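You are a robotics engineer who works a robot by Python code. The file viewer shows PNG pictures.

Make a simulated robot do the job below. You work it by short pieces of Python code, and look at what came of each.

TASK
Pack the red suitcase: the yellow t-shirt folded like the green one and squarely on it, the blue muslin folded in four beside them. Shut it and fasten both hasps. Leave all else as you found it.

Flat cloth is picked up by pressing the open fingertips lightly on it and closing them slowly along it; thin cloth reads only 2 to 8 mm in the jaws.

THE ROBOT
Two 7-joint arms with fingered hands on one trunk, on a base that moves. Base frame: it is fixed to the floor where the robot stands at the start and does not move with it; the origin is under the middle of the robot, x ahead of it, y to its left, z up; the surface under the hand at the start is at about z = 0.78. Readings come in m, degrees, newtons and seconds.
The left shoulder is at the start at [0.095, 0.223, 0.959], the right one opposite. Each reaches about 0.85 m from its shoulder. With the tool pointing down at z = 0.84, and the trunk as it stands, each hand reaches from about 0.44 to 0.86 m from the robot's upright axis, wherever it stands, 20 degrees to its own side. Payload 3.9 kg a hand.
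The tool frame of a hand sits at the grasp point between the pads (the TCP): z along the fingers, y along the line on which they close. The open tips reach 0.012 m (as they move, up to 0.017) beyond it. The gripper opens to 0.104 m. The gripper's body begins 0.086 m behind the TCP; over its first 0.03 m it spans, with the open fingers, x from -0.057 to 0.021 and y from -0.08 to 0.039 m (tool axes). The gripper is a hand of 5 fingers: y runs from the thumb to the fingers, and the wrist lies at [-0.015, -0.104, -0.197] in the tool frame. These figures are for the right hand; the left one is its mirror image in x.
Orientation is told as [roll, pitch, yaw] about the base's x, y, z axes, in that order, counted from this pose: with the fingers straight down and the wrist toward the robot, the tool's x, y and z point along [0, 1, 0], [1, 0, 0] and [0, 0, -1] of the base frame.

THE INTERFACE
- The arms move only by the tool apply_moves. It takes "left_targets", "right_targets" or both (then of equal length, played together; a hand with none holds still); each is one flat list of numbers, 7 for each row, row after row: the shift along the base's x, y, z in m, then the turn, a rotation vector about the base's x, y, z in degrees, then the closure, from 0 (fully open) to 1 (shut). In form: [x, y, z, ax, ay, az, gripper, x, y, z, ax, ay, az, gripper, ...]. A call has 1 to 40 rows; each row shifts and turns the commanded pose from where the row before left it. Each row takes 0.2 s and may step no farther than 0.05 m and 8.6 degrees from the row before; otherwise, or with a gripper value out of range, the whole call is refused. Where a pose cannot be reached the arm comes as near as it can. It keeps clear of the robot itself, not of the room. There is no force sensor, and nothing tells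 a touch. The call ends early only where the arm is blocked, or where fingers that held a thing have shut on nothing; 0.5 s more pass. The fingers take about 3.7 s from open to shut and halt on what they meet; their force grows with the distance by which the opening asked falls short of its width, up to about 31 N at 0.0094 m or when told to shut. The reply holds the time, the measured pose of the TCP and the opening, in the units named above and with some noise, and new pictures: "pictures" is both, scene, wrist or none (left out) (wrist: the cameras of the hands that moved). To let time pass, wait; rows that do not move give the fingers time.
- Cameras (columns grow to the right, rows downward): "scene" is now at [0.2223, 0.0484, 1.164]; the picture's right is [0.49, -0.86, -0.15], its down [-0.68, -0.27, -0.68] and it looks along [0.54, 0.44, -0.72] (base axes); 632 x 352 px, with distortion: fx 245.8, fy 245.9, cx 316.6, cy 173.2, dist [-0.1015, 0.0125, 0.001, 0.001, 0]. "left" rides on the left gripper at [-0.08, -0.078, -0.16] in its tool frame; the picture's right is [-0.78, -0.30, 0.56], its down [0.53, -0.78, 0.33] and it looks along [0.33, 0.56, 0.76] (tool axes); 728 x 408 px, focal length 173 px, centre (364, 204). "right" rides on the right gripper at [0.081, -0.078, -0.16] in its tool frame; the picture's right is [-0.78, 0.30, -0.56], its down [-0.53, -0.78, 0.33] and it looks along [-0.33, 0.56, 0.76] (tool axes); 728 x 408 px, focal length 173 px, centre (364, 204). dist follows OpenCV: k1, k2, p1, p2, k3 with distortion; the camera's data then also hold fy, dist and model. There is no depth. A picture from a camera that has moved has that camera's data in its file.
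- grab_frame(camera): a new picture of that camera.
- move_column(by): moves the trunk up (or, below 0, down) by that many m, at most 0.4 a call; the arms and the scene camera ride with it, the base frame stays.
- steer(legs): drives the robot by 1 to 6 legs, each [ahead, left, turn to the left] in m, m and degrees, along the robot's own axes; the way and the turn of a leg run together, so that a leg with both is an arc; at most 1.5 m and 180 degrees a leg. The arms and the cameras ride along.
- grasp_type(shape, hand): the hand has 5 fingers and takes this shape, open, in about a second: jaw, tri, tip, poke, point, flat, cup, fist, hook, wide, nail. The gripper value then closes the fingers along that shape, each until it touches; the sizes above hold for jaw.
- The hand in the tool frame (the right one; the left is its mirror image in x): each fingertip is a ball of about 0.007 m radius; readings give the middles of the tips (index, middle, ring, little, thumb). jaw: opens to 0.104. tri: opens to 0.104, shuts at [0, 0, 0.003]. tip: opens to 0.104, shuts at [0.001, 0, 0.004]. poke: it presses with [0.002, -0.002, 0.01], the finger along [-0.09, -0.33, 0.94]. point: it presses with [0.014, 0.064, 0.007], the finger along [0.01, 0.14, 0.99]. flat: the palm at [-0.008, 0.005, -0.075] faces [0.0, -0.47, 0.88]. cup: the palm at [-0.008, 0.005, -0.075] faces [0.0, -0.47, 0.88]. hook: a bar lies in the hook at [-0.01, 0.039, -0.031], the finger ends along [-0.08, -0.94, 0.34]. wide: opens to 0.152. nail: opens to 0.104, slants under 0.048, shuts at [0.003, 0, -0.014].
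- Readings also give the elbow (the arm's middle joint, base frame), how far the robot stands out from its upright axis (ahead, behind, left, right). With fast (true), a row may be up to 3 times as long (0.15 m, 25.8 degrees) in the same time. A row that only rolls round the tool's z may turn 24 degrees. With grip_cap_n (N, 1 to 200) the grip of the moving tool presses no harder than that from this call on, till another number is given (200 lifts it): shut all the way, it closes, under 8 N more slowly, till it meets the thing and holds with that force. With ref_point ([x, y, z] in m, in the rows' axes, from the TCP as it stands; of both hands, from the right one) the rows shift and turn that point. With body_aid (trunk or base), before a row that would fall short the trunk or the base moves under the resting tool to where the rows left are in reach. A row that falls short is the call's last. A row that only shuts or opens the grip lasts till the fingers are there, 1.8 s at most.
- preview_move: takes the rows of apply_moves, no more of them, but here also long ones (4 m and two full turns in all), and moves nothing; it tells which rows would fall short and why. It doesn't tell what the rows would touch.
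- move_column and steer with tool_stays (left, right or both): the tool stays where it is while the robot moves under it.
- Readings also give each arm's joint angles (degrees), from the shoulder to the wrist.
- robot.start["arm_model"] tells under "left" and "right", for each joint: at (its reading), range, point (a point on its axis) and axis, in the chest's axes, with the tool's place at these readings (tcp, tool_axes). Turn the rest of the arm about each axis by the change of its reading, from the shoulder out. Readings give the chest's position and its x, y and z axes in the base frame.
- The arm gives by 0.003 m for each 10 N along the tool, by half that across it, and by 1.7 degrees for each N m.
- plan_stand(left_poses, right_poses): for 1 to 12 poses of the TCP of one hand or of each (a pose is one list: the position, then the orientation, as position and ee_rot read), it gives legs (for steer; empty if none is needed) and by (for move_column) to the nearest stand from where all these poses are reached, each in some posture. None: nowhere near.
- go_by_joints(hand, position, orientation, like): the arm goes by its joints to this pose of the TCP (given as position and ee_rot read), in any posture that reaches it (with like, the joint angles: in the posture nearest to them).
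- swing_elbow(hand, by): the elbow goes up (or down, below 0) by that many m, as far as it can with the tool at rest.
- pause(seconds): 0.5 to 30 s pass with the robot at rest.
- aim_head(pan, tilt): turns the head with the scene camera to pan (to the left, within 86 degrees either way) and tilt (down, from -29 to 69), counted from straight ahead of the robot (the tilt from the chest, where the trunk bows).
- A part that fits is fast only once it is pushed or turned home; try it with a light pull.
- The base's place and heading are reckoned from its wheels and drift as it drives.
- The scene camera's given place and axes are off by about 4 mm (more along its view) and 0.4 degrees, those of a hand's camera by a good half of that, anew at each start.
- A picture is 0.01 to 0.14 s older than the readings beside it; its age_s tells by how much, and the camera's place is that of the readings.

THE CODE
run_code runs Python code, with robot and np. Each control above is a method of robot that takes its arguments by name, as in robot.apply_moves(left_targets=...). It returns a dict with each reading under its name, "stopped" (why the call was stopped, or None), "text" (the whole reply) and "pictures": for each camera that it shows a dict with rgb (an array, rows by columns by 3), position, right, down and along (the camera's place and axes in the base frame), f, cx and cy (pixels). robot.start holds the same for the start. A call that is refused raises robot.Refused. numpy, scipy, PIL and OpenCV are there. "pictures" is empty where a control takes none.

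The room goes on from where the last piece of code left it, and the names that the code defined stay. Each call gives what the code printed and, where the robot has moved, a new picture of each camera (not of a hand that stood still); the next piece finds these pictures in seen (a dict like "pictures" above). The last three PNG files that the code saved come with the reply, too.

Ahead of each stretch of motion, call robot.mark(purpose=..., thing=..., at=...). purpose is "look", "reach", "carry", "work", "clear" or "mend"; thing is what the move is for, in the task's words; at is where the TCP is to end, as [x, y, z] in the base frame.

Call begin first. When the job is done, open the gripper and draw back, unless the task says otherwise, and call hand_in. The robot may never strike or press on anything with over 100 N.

Request:
begin()

```text
The code runs in /workdir/runs/start0.
time: 0.0
left_position: [0.3602, 0.3526, 1.0081]
left_ee_rot: [0.0, 0.1, -0.1]
left_finger_gap: 0.1037
left_shape: jaw
left_fingertips: [[-0.006, 0.0577, 0.0029], [0.0112, 0.0581, 0.0042], [0.0276, 0.0603, 0.0002], [0.0429, 0.0569, -0.0186], [0.0005, -0.0593, 0.002]]
left_joint angles: [45.7, 102.7, 22.8, 124.9, 108.2, -93.8, 38.9]
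left_elbow: [0.074, 0.541, 1.038]
right_position: [0.4358, -0.0301, 0.9536]
right_ee_rot: [0.0, 0.1, 0.0]
right_finger_gap: 0.1037
right_shape: jaw
right_fingertips: [[0.0071, 0.0574, 0.0027], [-0.0115, 0.059, 0.0038], [-0.0285, 0.0587, -0.0003], [-0.0434, 0.0571, -0.0195], [-0.0004, -0.0588, 0.0018]]
right_joint angles: [138.3, 25.6, -81.2, 119.8, -91.7, 98.0, -86.4]
right_elbow: [0.354, -0.347, 1.118]
trunk travel left (down, up): [-0.098, 0.293]
robot x, y, heading: [0.0003, -0.001, 0.3]
stands out: [0.51, 0.45, 0.62, 0.41]
chest position: [0.0583, 0.0014, 0.9703]
chest axes: [[0.9537, -0.0004, -0.3008], [0.0, 1.0, -0.0015], [0.3008, 0.0014, 0.9537]]
head pan, tilt: [30.9, 31.2]
at 0 s; pictures: scene, right, left
```

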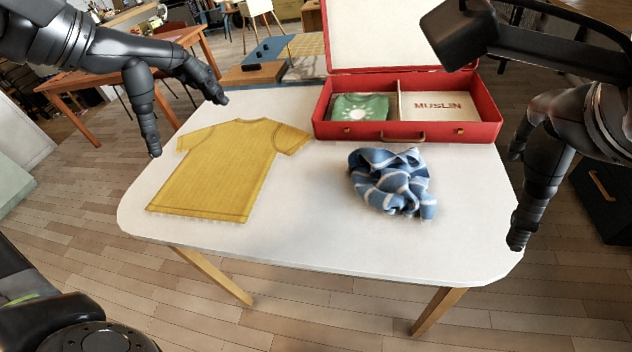

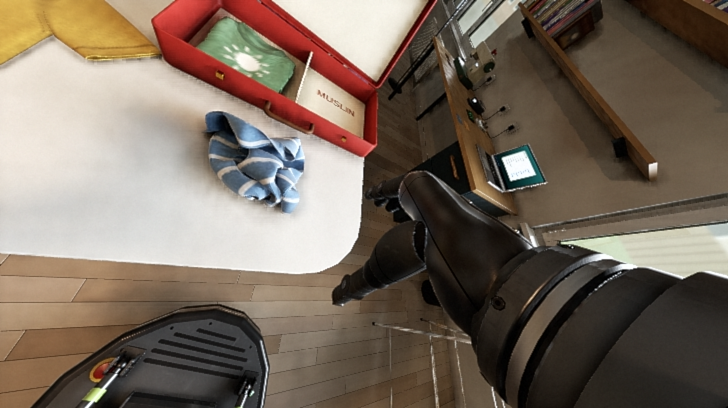

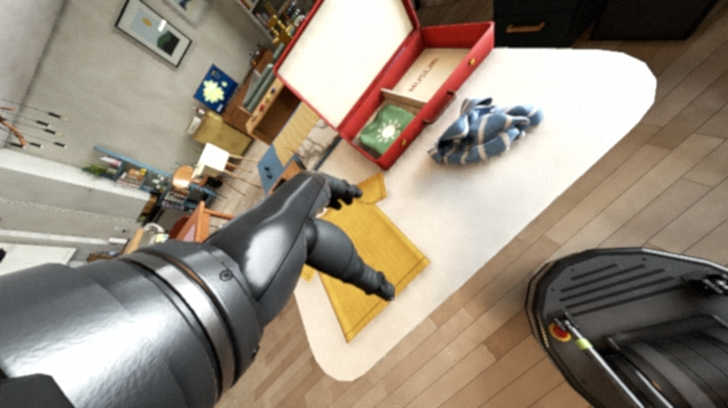

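```python
import numpy as np, cv2, os
from PIL import Image
print(robot.start.keys())
for k,v in robot.start['pictures'].items():
    print(k, {a:(b if a!='rgb' else b.shape) for a,b in v.items()})
print(robot.start['arm_model'])
print(robot.start['text'])
P0=robot.start['pictures']
def up(p,name,s=3,box=None):
    im=p['rgb'] if isinstance(p,dict) else p
    if box: im=im[box[1]:box[3],box[0]:box[2]]
    Image.fromarray(im).resize((int(im.shape[1]*s),int(im.shape[0]*s)),Image.LANCZOS).save(name)
up(P0['scene'],'a.png',3)
up(P0['right'],'b.png',4,(0,0,400,280))
up(P0['left'],'c.png',4,(270,0,670,390))
```

```text
dict_keys(['stopped', 'text', 'time', 'left_position', 'left_ee_rot', 'left_finger_gap', 'left_shape', 'left_fingertips', 'left_joint angles', 'left_elbow', 'right_position', 'right_ee_rot', 'right_finger_gap', 'right_shape', 'right_fingertips', 'right_joint angles', 'right_elbow', 'trunk travel left (down, up)', 'robot x, y, heading', 'stands out', 'chest position', 'chest axes', 'head pan, tilt', 'pictures', 'arm_model'])
scene {'position': array([0.2223, 0.0484, 1.164 ]), 'right': array([ 0.4893, -0.8586, -0.153 ]), 'down': array([-0.6811, -0.2665, -0.682 ]), 'along': array([ 0.5448,  0.4379, -0.7152]), 'f': 245.8, 'cx': 316.6, 'cy': 173.2, 'fy': 245.9, 'dist': array([-0.1015,  0.0125,  0.001 ,  0.001 ,  0.    ]), 'model': 'radial', 'age_s': 0.046, 'rgb': (352, 632, 3)}
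right {'position': array([0.3579, 0.0507, 1.1134]), 'right': array([ 0.2954, -0.7773,  0.5555]), 'down': array([-0.7778, -0.5333, -0.3325]), 'along': array([ 0.5547, -0.3339, -0.7621]), 'f': 172.9, 'cx': 364.0, 'cy': 204.0, 'age_s': 0.047, 'rgb': (408, 728, 3)}
left {'position': array([0.2818, 0.2724, 1.167 ]), 'right': array([-0.2994, -0.7744, -0.5573]), 'down': array([-0.7752,  0.5379, -0.3311]), 'along': array([ 0.5562,  0.3329, -0.7614]), 'f': 172.9, 'cx': 364.0, 'cy': 204.0, 'age_s': 0.02, 'rgb': (408, 728, 3)}
{'left': {'at': [45.66, 102.66, 22.8, 124.89, 108.19, -93.84, 38.87], 'range': [[-66.0, 170.0], [-23.0, 147.0], [-147.0, 147.0], [2.0, 144.0], [-164.0, 164.0], [-115.0, 115.0], [-172.0, 172.0]], 'point': [[0.0383, 0.1521, 0.0005], [0.0383, 0.2216, 0.0006], [0.0228, 0.3175, 0.0158], [-0.0058, 0.5395, 0.0696], [0.0341, 0.4937, 0.1475], [0.1154, 0.3644, 0.2852], [0.1602, 0.3644, 0.2533]], 'axis': [[0.0004, -1.0, -0.0014], [0.6978, -0.0007, 0.7163], [0.1574, -0.9754, -0.1543], [0.9146, 0.2029, -0.3498], [-0.3955, 0.6285, -0.6697], [-0.3653, -0.7767, -0.5131], [-0.8143, -0.0005, 0.5805]], 'slides': [False, False, False, False, False, False, False], 'tcp': [0.2744, 0.3496, 0.1285], 'tool_axes': [[0.0014, 1.0, 0.0027], [0.9536, -0.0021, 0.301], [0.301, 0.0022, -0.9536]]}, 'right': {'at': [138.34, 25.62, -81.16, 119.76, -91.72, 98.05, -86.36], 'range': [[-66.0, 170.0], [-23.0, 147.0], [-147.0, 147.0], [2.0, 144.0], [-164.0, 164.0], [-115.0, 115.0], [-172.0, 172.0]], 'point': [[0.0384, -0.155, 0.0001], [0.0385, -0.2245, 0.0], [0.0973, -0.267, 0.0662], [0.2379, -0.3485, 0.2292], [0.2353, -0.2516, 0.2483], [0.2043, -0.0484, 0.2549], [0.249, -0.0483, 0.223]], 'axis': [[0.0004, -1.0, -0.0014], [0.7481, 0.0013, -0.6636], [0.5986, -0.433, 0.674], [-0.7832, -0.1398, 0.6058],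 [-0.1512, 0.988, 0.0325], [-0.5792, -0.0619, -0.8128], [0.8143, 0.002, -0.5805]], 'slides': [False, False, False, False, False, False, False], 'tcp': [0.3632, -0.0329, 0.0983], 'tool_axes': [[-0.0007, 1.0, 0.0025], [0.9536, -0.0001, 0.301], [0.301, 0.0026, -0.9536]]}}
time: 0.0
left_position: [0.3602, 0.3526, 1.0081]
left_ee_rot: [0.0, 0.1, -0.1]
left_finger_gap: 0.1037
left_shape: jaw
left_fingertips: [[-0.006, 0.0577, 0.0029], [0.0112, 0.0581, 0.0042], [0.0276, 0.0603, 0.0002], [0.0429, 0.0569, -0.0186], [0.0005, -0.0593, 0.002]]
left_joint angles: [45.7, 102.7, 22.8, 124.9, 108.2, -93.8, 38.9]
left_elbow: [0.074, 0.541, 1.038]
right_position: [0.4358, -0.0301, 0.9536]
right_ee_rot: [0.0, 0.1, 0.0]
right_finger_gap: 0.1037
right_shape: jaw
right_fingertips: [[0.0071, 0.0574, 0.0027], [-0.0115, 0.059, 0.0038], [-0.0285, 0.0587, -0.0003], [-0.0434, 0.0571, -0.0195], [-0.0004, -0.0588, 0.0018]]
right_joint angles: [138.3, 25.6, -81.2, 119.8, -91.7, 98.0, -86.4]
right_elbow: [0.354, -0.347, 1.118]
trunk travel left (down, up): [-0.098, 0.293]
robot x, y, heading: [0.0003, -0.001, 0.3]
stands out: [0.51, 0.45, 0.62, 0.41]
chest position: [0.0583, 0.0014, 0.9703]
chest axes: [[0.9537, -0.0004, -0.3008], [0.0, 1.0, -0.0015], [0.3008, 0.0014, 0.9537]]
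head pan, tilt: [30.9, 31.2]
at 0 s; pictures: a.png, b.png, c.png
```

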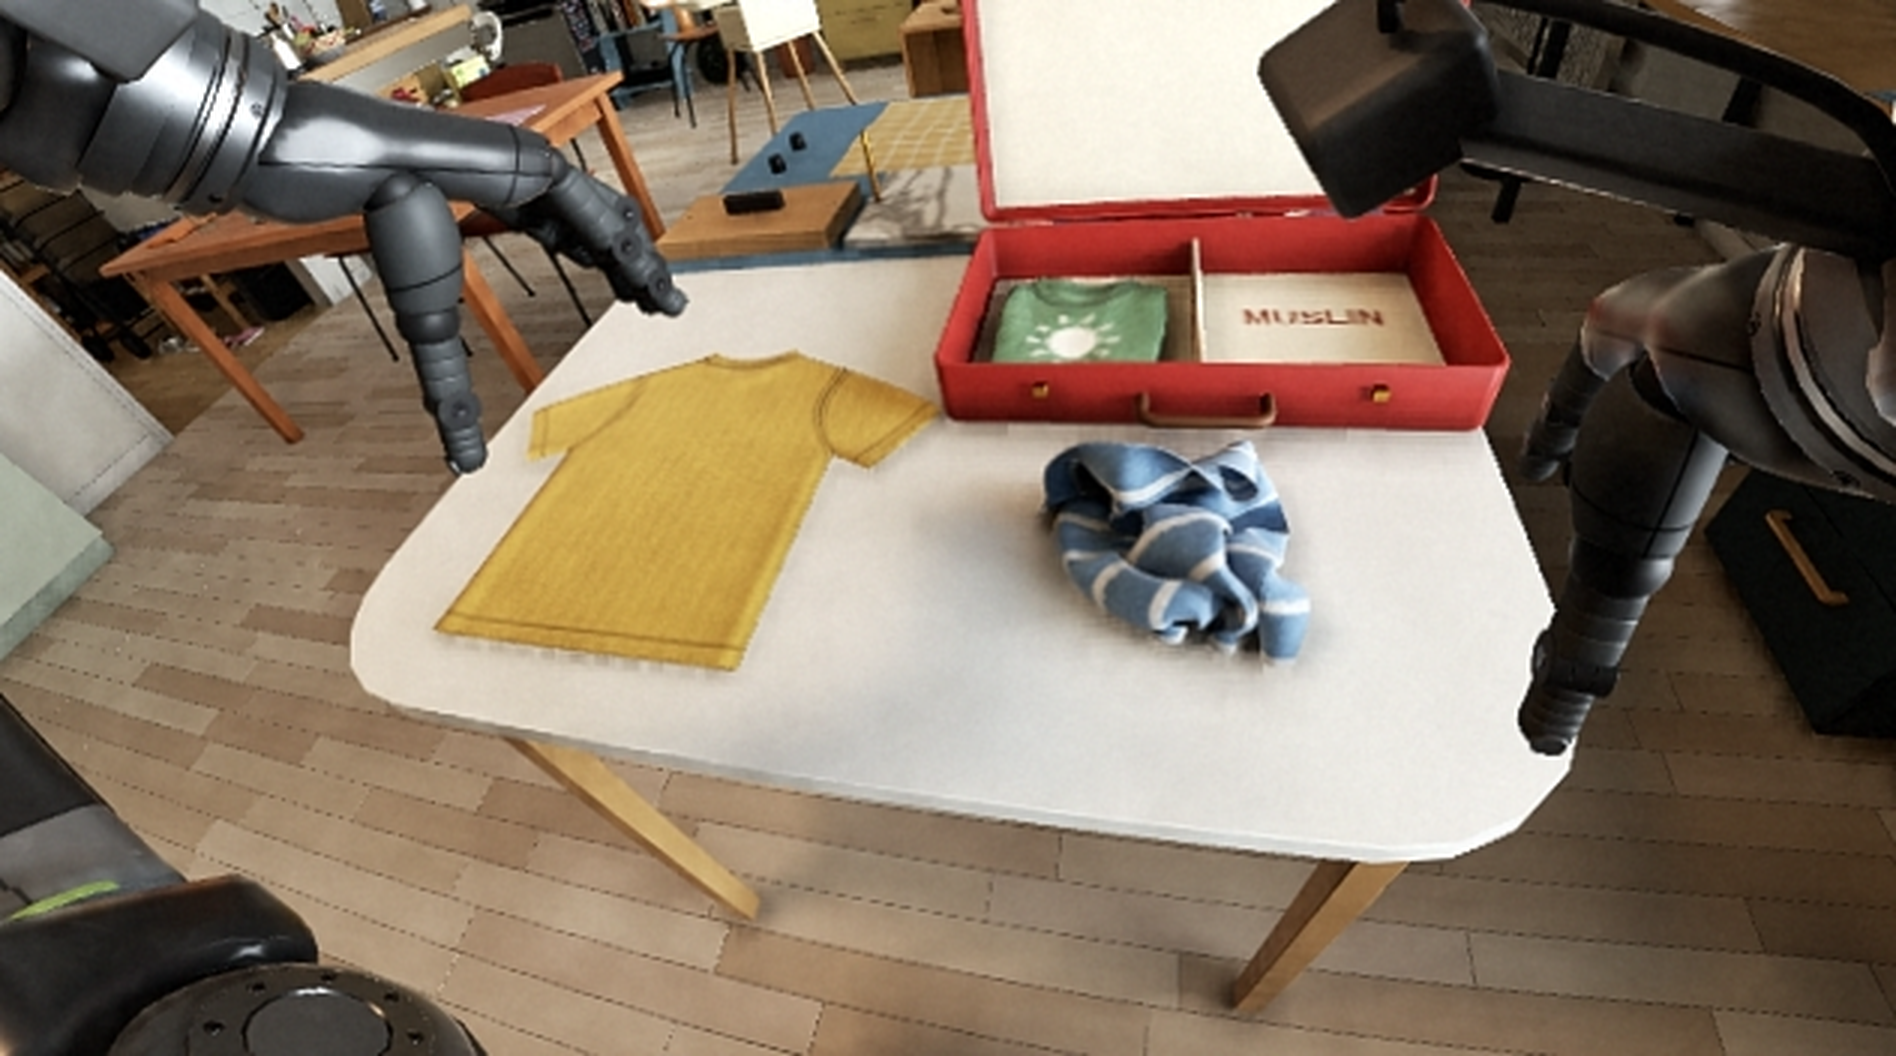

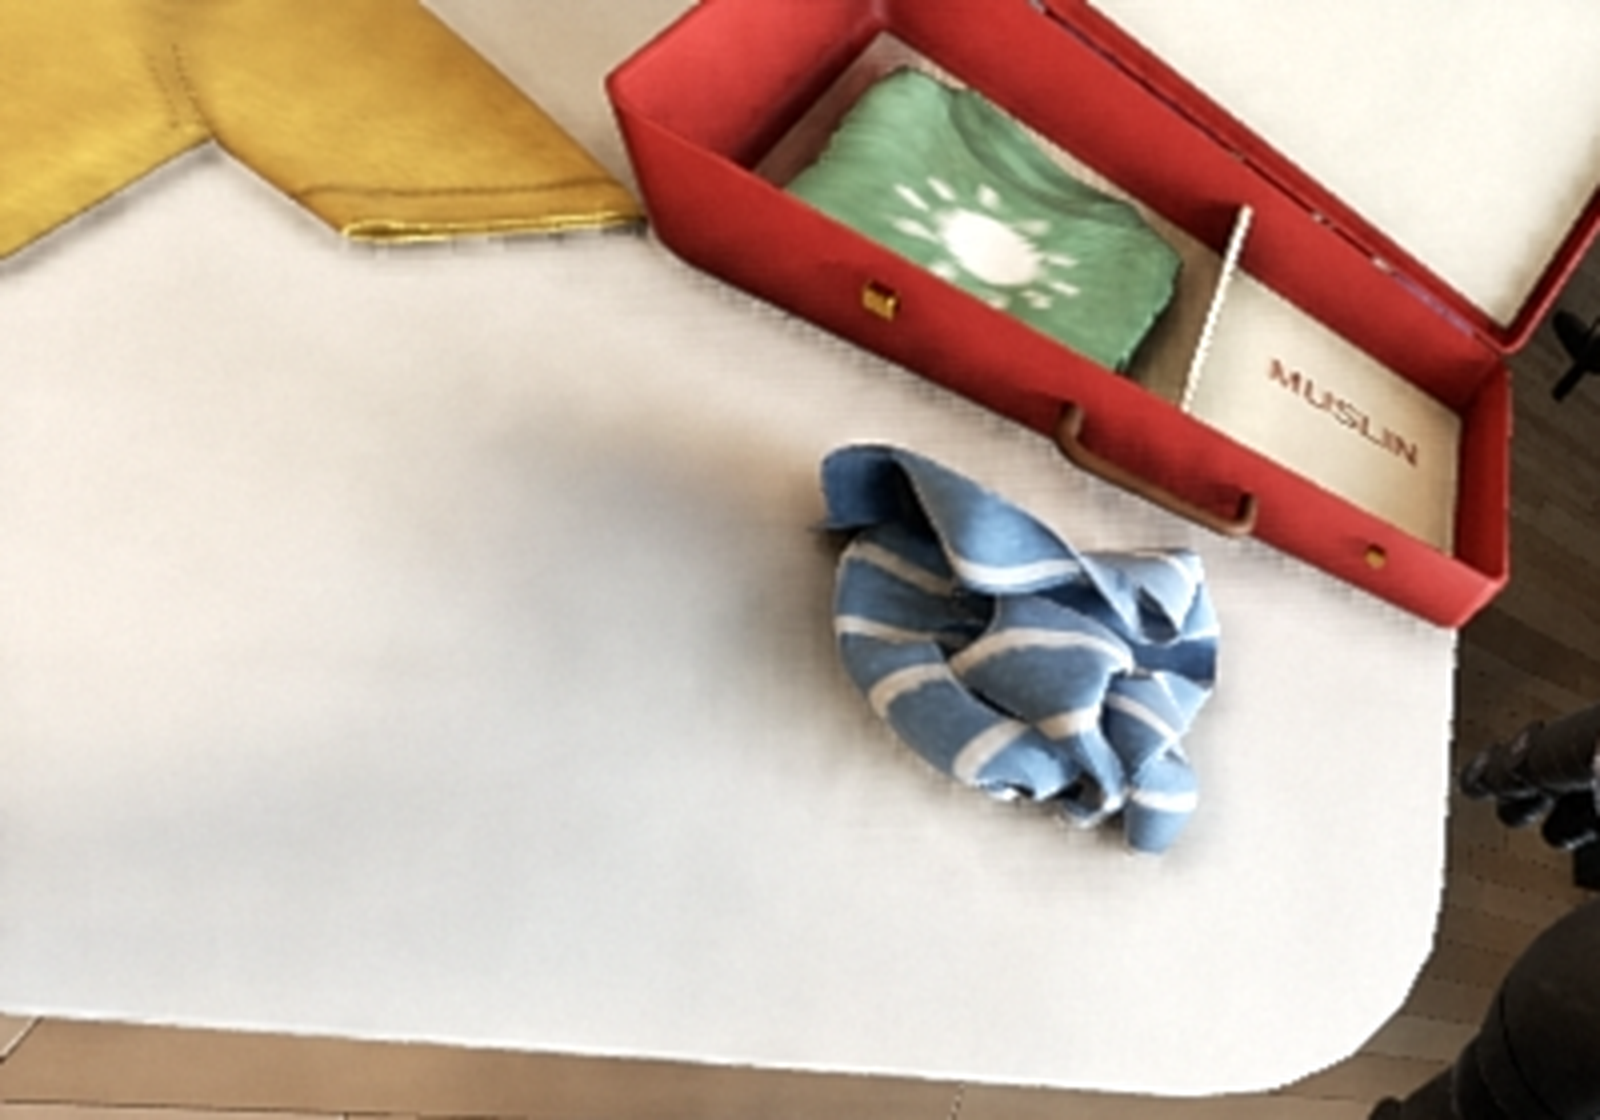

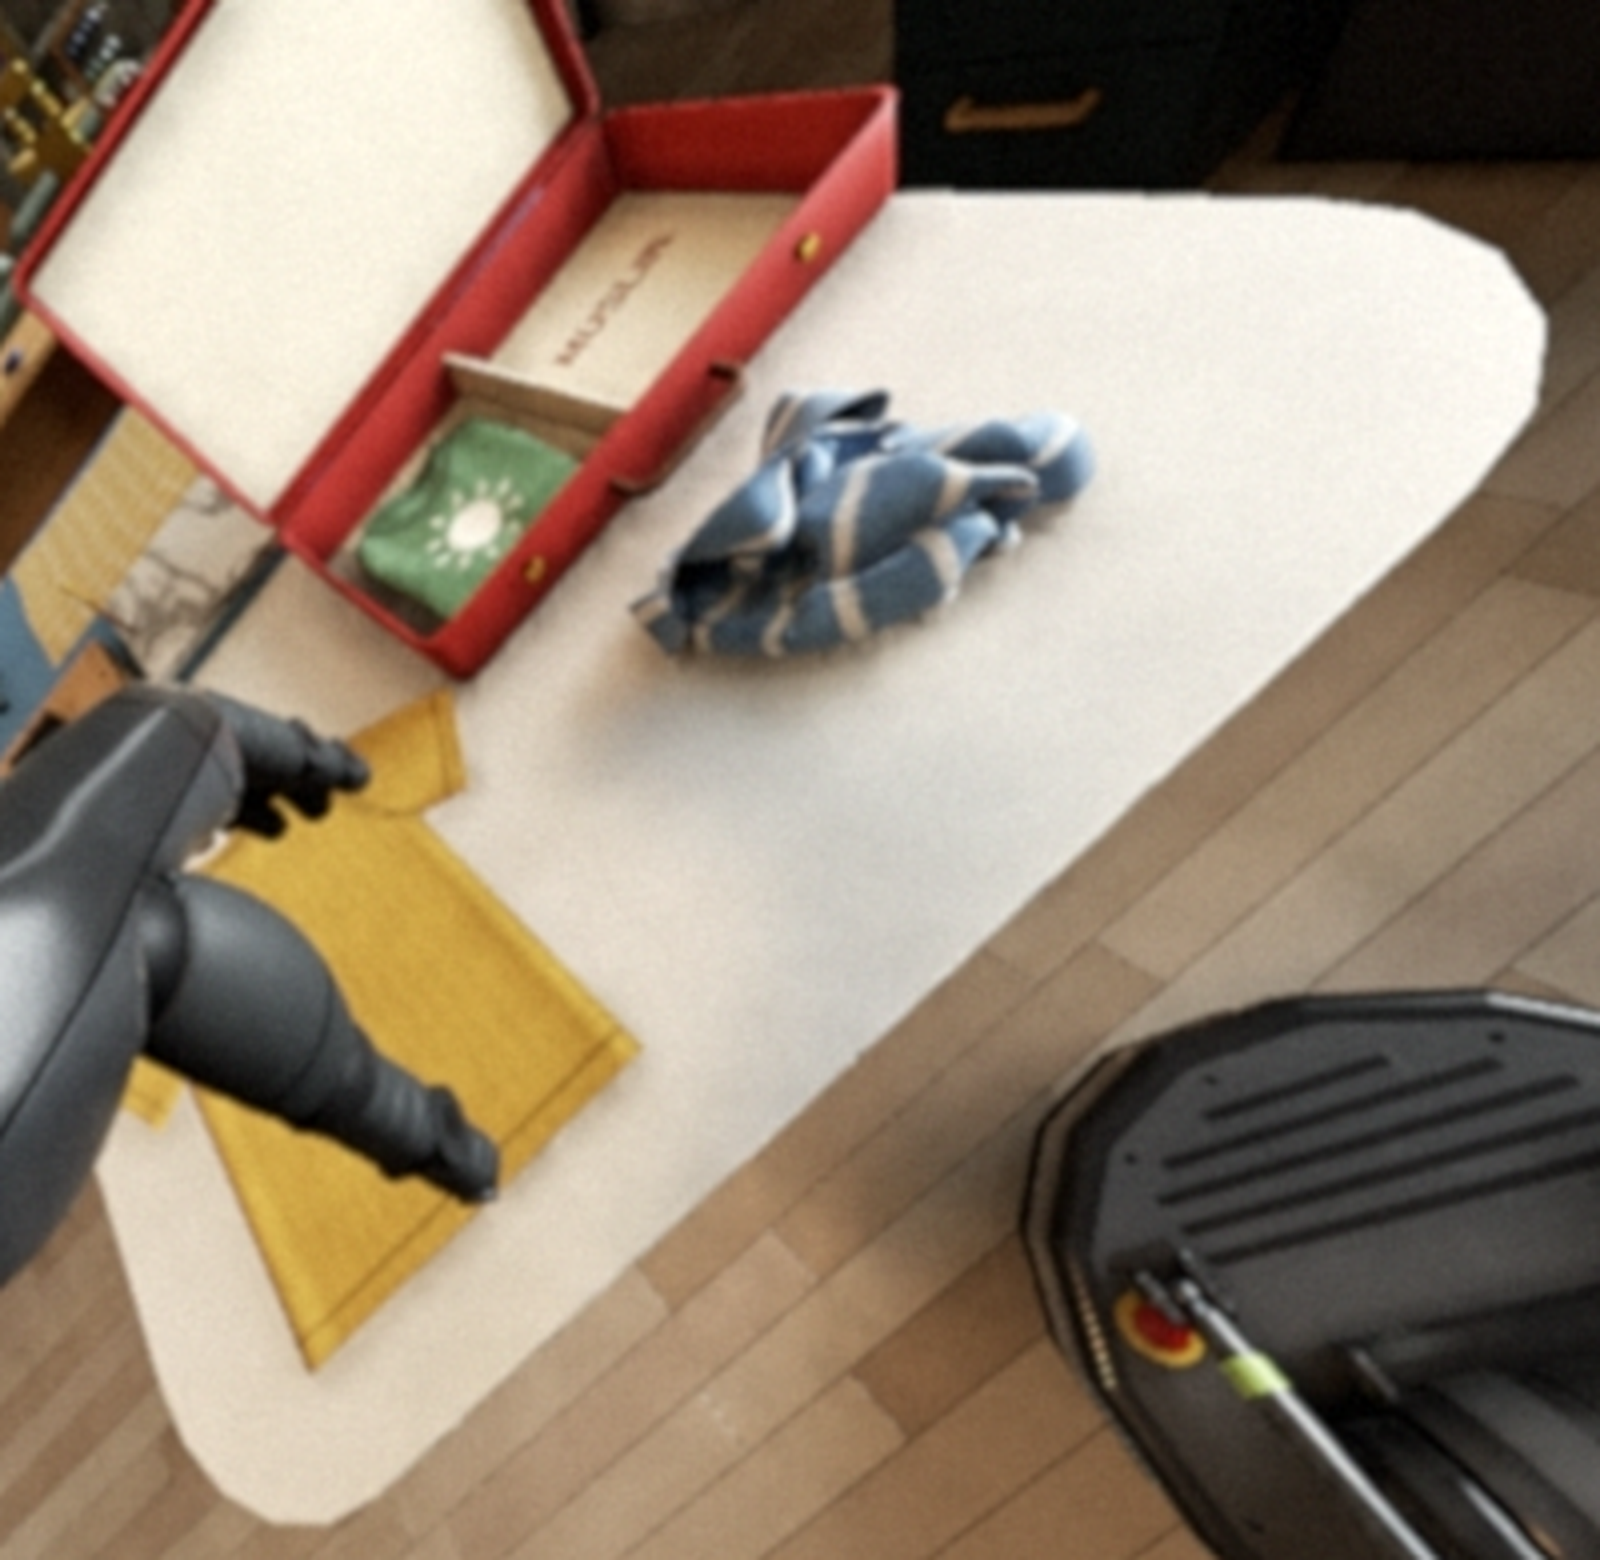

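```python
def proj(p,X):
    X=np.asarray(X,float); d=X-np.asarray(p['position'])
    z=d@np.asarray(p['along']); x=d@np.asarray(p['right'])/z; y=d@np.asarray(p['down'])/z
    if 'dist' in p and p['dist'] is not None:
        k1,k2,p1,p2,k3=p['dist']; r2=x*x+y*y; rad=1+k1*r2+k2*r2**2+k3*r2**3
        x,y=x*rad+2*p1*x*y+p2*(r2+2*x*x), y*rad+p1*(r2+2*y*y)+2*p2*x*y
    u=p['f']*x+p['cx']; v=p.get('fy',p['f'])*y+p['cy']
    bad=z<=0.01
    u=np.where(bad,-1e4,u); v=np.where(bad,-1e4,v)
    return np.stack([u,v],-1)
def ray(p,u,v):
    x=(u-p['cx'])/p['f']; y=(v-p['cy'])/p.get('fy',p['f'])
    if 'dist' in p and p['dist'] is not None:
        k1,k2,p1,p2,k3=p['dist']; xd,yd=x,y
        for _ in range(30):
            r2=x*x+y*y; rad=1+k1*r2+k2*r2**2+k3*r2**3
            x=(xd-2*p1*x*y-p2*(r2+2*x*x))/rad; y=(yd-p1*(r2+2*y*y)-2*p2*x*y)/rad
    d=np.asarray(p['along'])+x*np.asarray(p['right'])+y*np.asarray(p['down'])
    return d/np.linalg.norm(d)
def hit(p,u,v,z):
    d=ray(p,u,v); o=np.asarray(p['position']); return o+d*(z-o[2])/d[2]
def tri(obs):
    A=np.zeros((3,3)); b=np.zeros(3)
    for p,u,v in obs:
        d=ray(p,u,v); M=np.eye(3)-np.outer(d,d); A+=M; b+=M@np.asarray(p['position'])
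    X=np.linalg.solve(A,b)
    return X,[float(np.round(np.linalg.norm(proj(p,X)-[u,v]),1)) for p,u,v in obs]
def topview(p,z,xr,yr,res=0.001,name=None,grid=0.05):
    xs=np.arange(xr[1],xr[0],-res); ys=np.arange(yr[1],yr[0],-res)
    Xg,Yg=np.meshgrid(xs,ys,indexing='ij')
    uv=proj(p,np.stack([Xg,Yg,np.full_like(Xg,z)],-1)).astype(np.float32)
    im=cv2.remap(p['rgb'],uv[...,0],uv[...,1],cv2.INTER_CUBIC)
    im=np.ascontiguousarray(im)
    if grid:
        ov=im.copy()
        for x in np.arange(np.ceil(xr[0]/grid)*grid,xr[1],grid):
            r=int(round((xr[1]-x)/res)); cv2.line(ov,(0,r),(im.shape[1],r),(0,200,200),1)
        for y in np.arange(np.ceil(yr[0]/grid)*grid,yr[1],grid):
            c=int(round((yr[1]-y)/res)); cv2.line(ov,(c,0),(c,im.shape[0]),(0,200,200),1)
        im=cv2.addWeighted(ov,0.45,im,0.55,0)
        for x in np.arange(np.ceil(xr[0]/grid)*grid,xr[1],grid):
            r=int(round((xr[1]-x)/res)); cv2.putText(im,'%.2f'%x,(2,r-2),0,0.45,(255,0,255),1)
        for y in np.arange(np.ceil(yr[0]/grid)*grid,yr[1],grid):
            c=int(round((yr[1]-y)/res)); cv2.putText(im,'%.2f'%y,(c-15,12),0,0.45,(255,0,255),1)
    if name: Image.fromarray(im).save(name)
    return im
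for k,n in (('scene','a.png'),('right','b.png'),('left','c.png')):
    topview(P0[k],0.78,(0.2,1.1),(-0.3,0.9),0.001,n)
S,R,L=P0['scene'],P0['right'],P0['left']
def o(p,u,v,s,ox=0,oy=0): return (p,(u+.5)/s-.5+ox,(v+.5)/s-.5+oy)
print('hem R',tri([o(S,738,670,3),o(L,640,1048,4,270)]))
print('hem L',tri([o(S,435,630,3),o(L,313,1371,4,270)]))
print('sleeve R low',tri([o(S,870,467,3),o(L,466,788,4,270),o(R,340,238,4)]))
print('sleeve R up',tri([o(S,938,410,3),o(L,447,690,4,270),o(R,645,222,4)]))
print('armpit R',tri([o(S,832,456,3),o(L,424,815,4,270),o(R,212,141,4)]))
print('catch L',tri([o(S,1040,389,3),o(L,534,569,4,270),o(R,880,300,4)]))
print('catch R',tri([o(S,1380,394,3),o(L,808,246,4,270),o(R,1375,556,4)]))
print('div top back',tri([o(S,1195,238,3),o(L,446,355,4,270),o(R,1246,207,4)]))
print('sun',tri([o(S,1072,343,3),o(L,476,524,4,270),o(R,988,247,4)]))
print('floor BR',tri([o(S,1406,273,3),o(L,620,193,4,270),o(R,1459,413,4)]))
print('rim FR',tri([o(S,1508,362,3),o(L,893,90,4,270),o(R,1503,582,4)]))
print('rim FL',tri([o(S,937,360,3),o(L,445,662,4,270),o(R,608,82,4)]))
print('rim BR',tri([o(S,1428,217,3),o(L,600,112,4,270),o(R,1505,362,4)]))
```

```text
hem R (array([0.34767126, 0.35096663, 0.77745914]), [0.2, 0.2])
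hem L (array([0.26524332, 0.60323131, 0.78237611]), [1.1, 1.3])
sleeve R low (array([0.53004036, 0.36658932, 0.7940046 ]), [1.4, 1.1, 3.8])
sleeve R up (array([0.61161498, 0.34920994, 0.7912517 ]), [0.3, 0.7, 1.7])
armpit R (array([0.53225798, 0.40245607, 0.79399574]), [0.6, 0.5, 1.5])
catch L (array([0.61596812, 0.25644474, 0.83167774]), [0.6, 0.2, 0.8])
catch R (array([0.68727105, 0.0336394 , 0.83123126]), [0.9, 0.3, 0.9])
div top back (array([0.86431402, 0.21432953, 0.83496533]), [0.9, 0.1, 0.9])
sun (array([0.70399865, 0.26921506, 0.81435196]), [0.6, 0.5, 0.9])
floor BR (array([0.92573167, 0.03472204, 0.79769262]), [1.2, 0.4, 1.1])
rim FR (array([ 0.72222983, -0.03848441,  0.85006706]), [1.7, 0.5, 1.0])
rim FL (array([0.5935603 , 0.33025483, 0.85268482]), [2.2, 4.3, 4.3])
rim BR (array([0.93596688, 0.02888216, 0.84858148]), [1.1, 1.1, 1.4])
at 0 s; pictures: a.png, b.png, c.png
```

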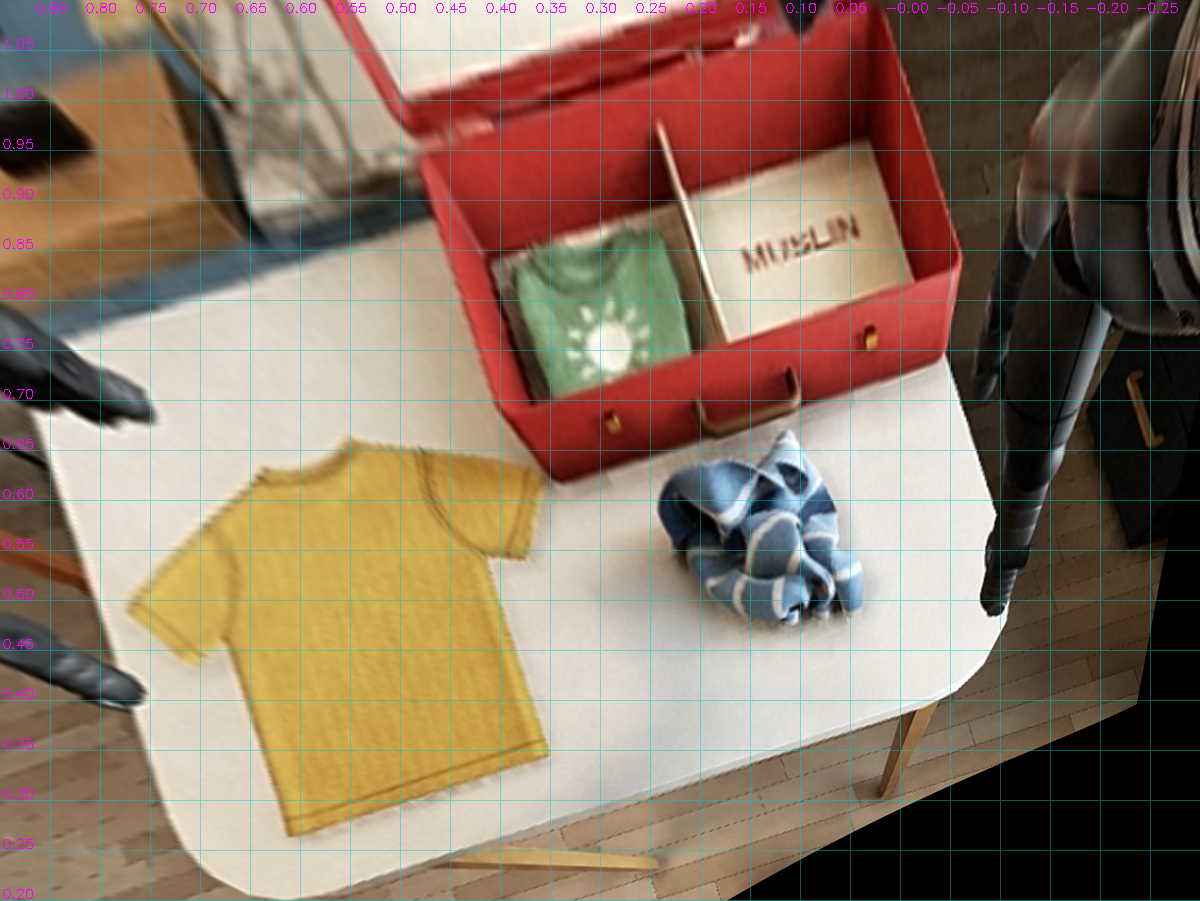

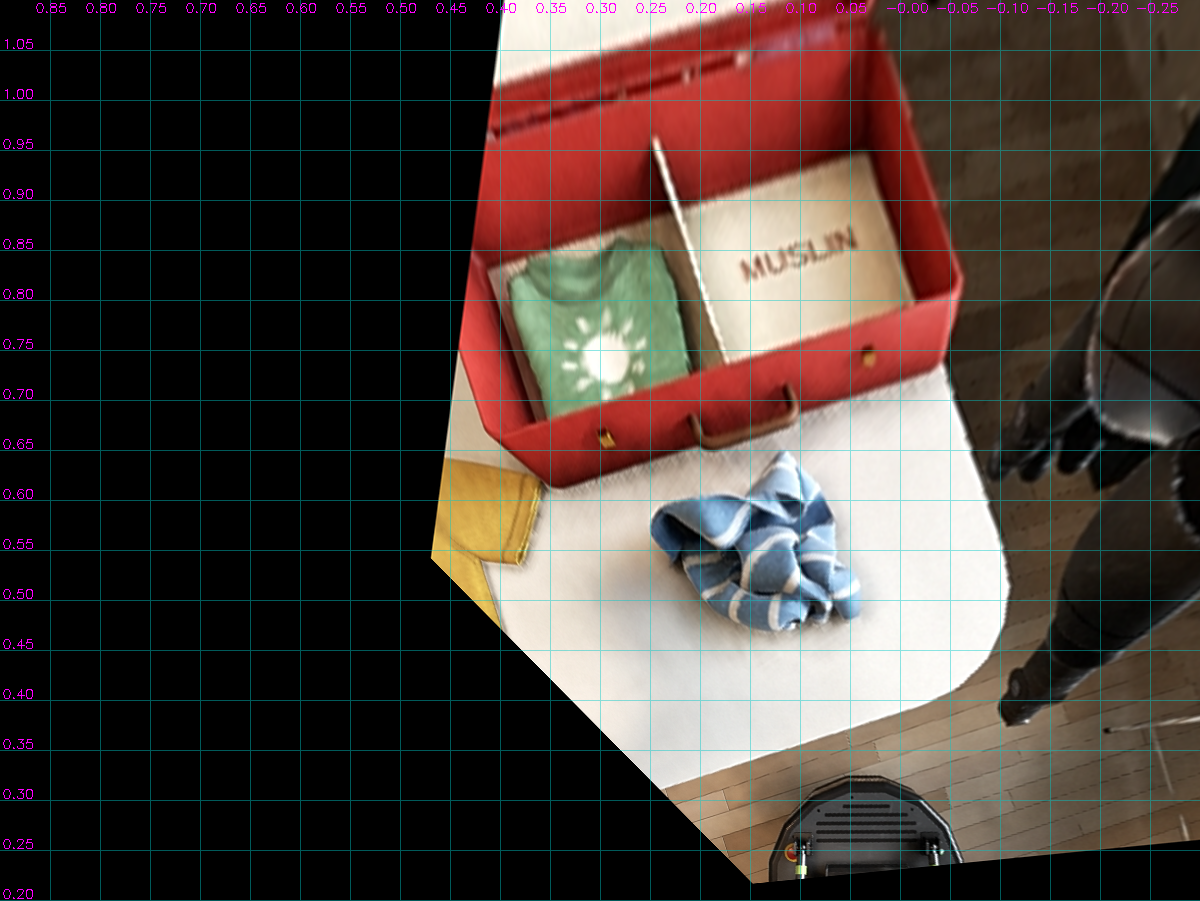

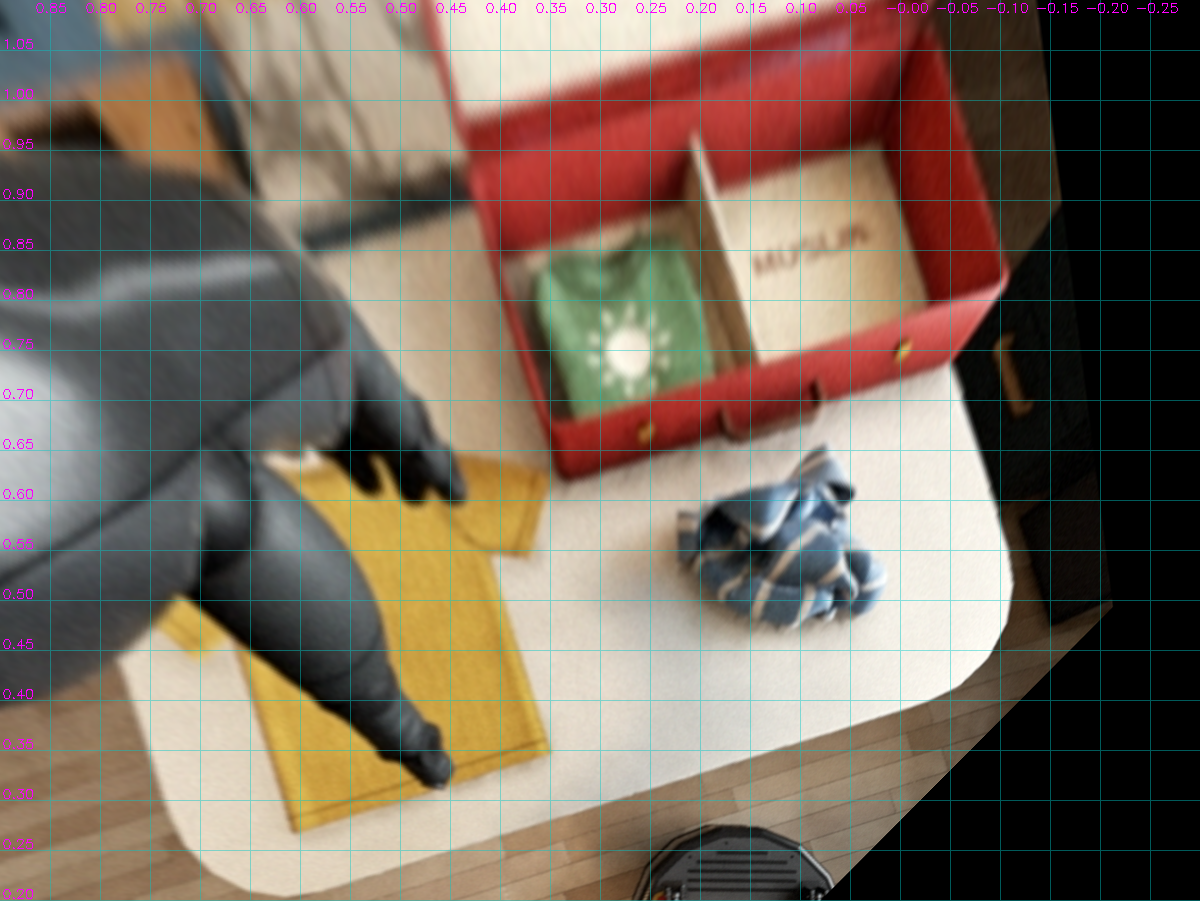

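```python
from scipy.spatial.transform import Rotation as Rot
def px(p,u,v,s,z,ox=0,oy=0): return hit(*o(p,u,v,s,ox,oy),z)
e1=px(S,400,707,3,0.78); e2=px(S,1350,856,3,0.78); print(e1,e2,np.degrees(np.arctan2(e2[0]-e1[0],e1[1]-e2[1])))
e1=px(R,0,1012,4,0.78); e2=px(R,1200,1097,4,0.78); print(e1,e2,np.degrees(np.arctan2(e2[0]-e1[0],e1[1]-e2[1])))
TH=np.radians(17.2)
U=np.array([np.cos(TH),np.sin(TH),0]); V=np.array([-np.sin(TH),np.cos(TH),0]); Z=np.array([0,0,1.])
def T2B(u,v,z): return u*U+v*V+z*Z
def B2T(X): X=np.asarray(X); return np.array([X@U,X@V,X[2]])
print('feet',B2T(px(S,755,915,3,0)),B2T(px(S,1240,1005,3,0)))
print('leg tops',B2T(px(S,530,740,3,0.70)),B2T(px(S,1365,865,3,0.70)))
print('base front', tri([o(R,220,305,1),o(L,1100,1060,4,270)]))
def tv(p,z,ur,vr,res=0.001,name=None,grid=0.05,alpha=0.4):
    us=np.arange(ur[1],ur[0],-res); vs=np.arange(vr[1],vr[0],-res)
    Ug,Vg=np.meshgrid(us,vs,indexing='ij')
    X=Ug[...,None]*U+Vg[...,None]*V+z*Z
    uv=proj(p,X).astype(np.float32)
    im=np.ascontiguousarray(cv2.remap(p['rgb'],uv[...,0],uv[...,1],cv2.INTER_CUBIC))
    if grid:
        ov=im.copy()
        gu=np.arange(np.ceil(ur[0]/grid-1e-6)*grid,ur[1],grid); gv=np.arange(np.ceil(vr[0]/grid-1e-6)*grid,vr[1],grid)
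        for x in gu:
            r=int(round((ur[1]-x)/res)); cv2.line(ov,(0,r),(im.shape[1],r),(0,200,200),1)
        for y in gv:
            c=int(round((vr[1]-y)/res)); cv2.line(ov,(c,0),(c,im.shape[0]),(0,200,200),1)
        im=cv2.addWeighted(ov,alpha,im,1-alpha,0)
        for x in gu:
            r=int(round((ur[1]-x)/res)); cv2.putText(im,'%.2f'%x,(2,r-2),0,0.45,(255,0,255),1)
        for y in gv:
            c=int(round((vr[1]-y)/res)); cv2.putText(im,'%.2f'%y,(c-15,12),0,0.45,(255,0,255),1)
    if name: Image.fromarray(im).save(name)
    return im
tv(S,0.785,(0.3,1.05),(-0.35,0.7),0.0007,'a.png')
ims=[tv(P0[k],0.814,(0.65,0.95),(-0.3,0.2),0.0005,grid=0.02,alpha=0.25) for k in ('scene','right','left')]
Image.fromarray(np.vstack(ims)).save('b.png')
up(P0['left'],'c.png',2.5)
```

```text
[0.20676908 0.56951874 0.78      ] [ 0.39169538 -0.01230813  0.78      ] 17.632199247201612
[0.31074729 0.24061323 0.78      ] [ 0.39729835 -0.02787299  0.78      ] 17.867601586281904
feet [0.43319828 0.52757355 0.        ] [ 0.44022399 -0.1878692   0.        ]
leg tops [0.3909029  0.43421703 0.7       ] [ 0.39614761 -0.15811299  0.7       ]
base front (array([0.25562276, 0.05415592, 0.06967349]), [1.5, 1.8])
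at 0 s; pictures: a.png, b.png, c.png
```

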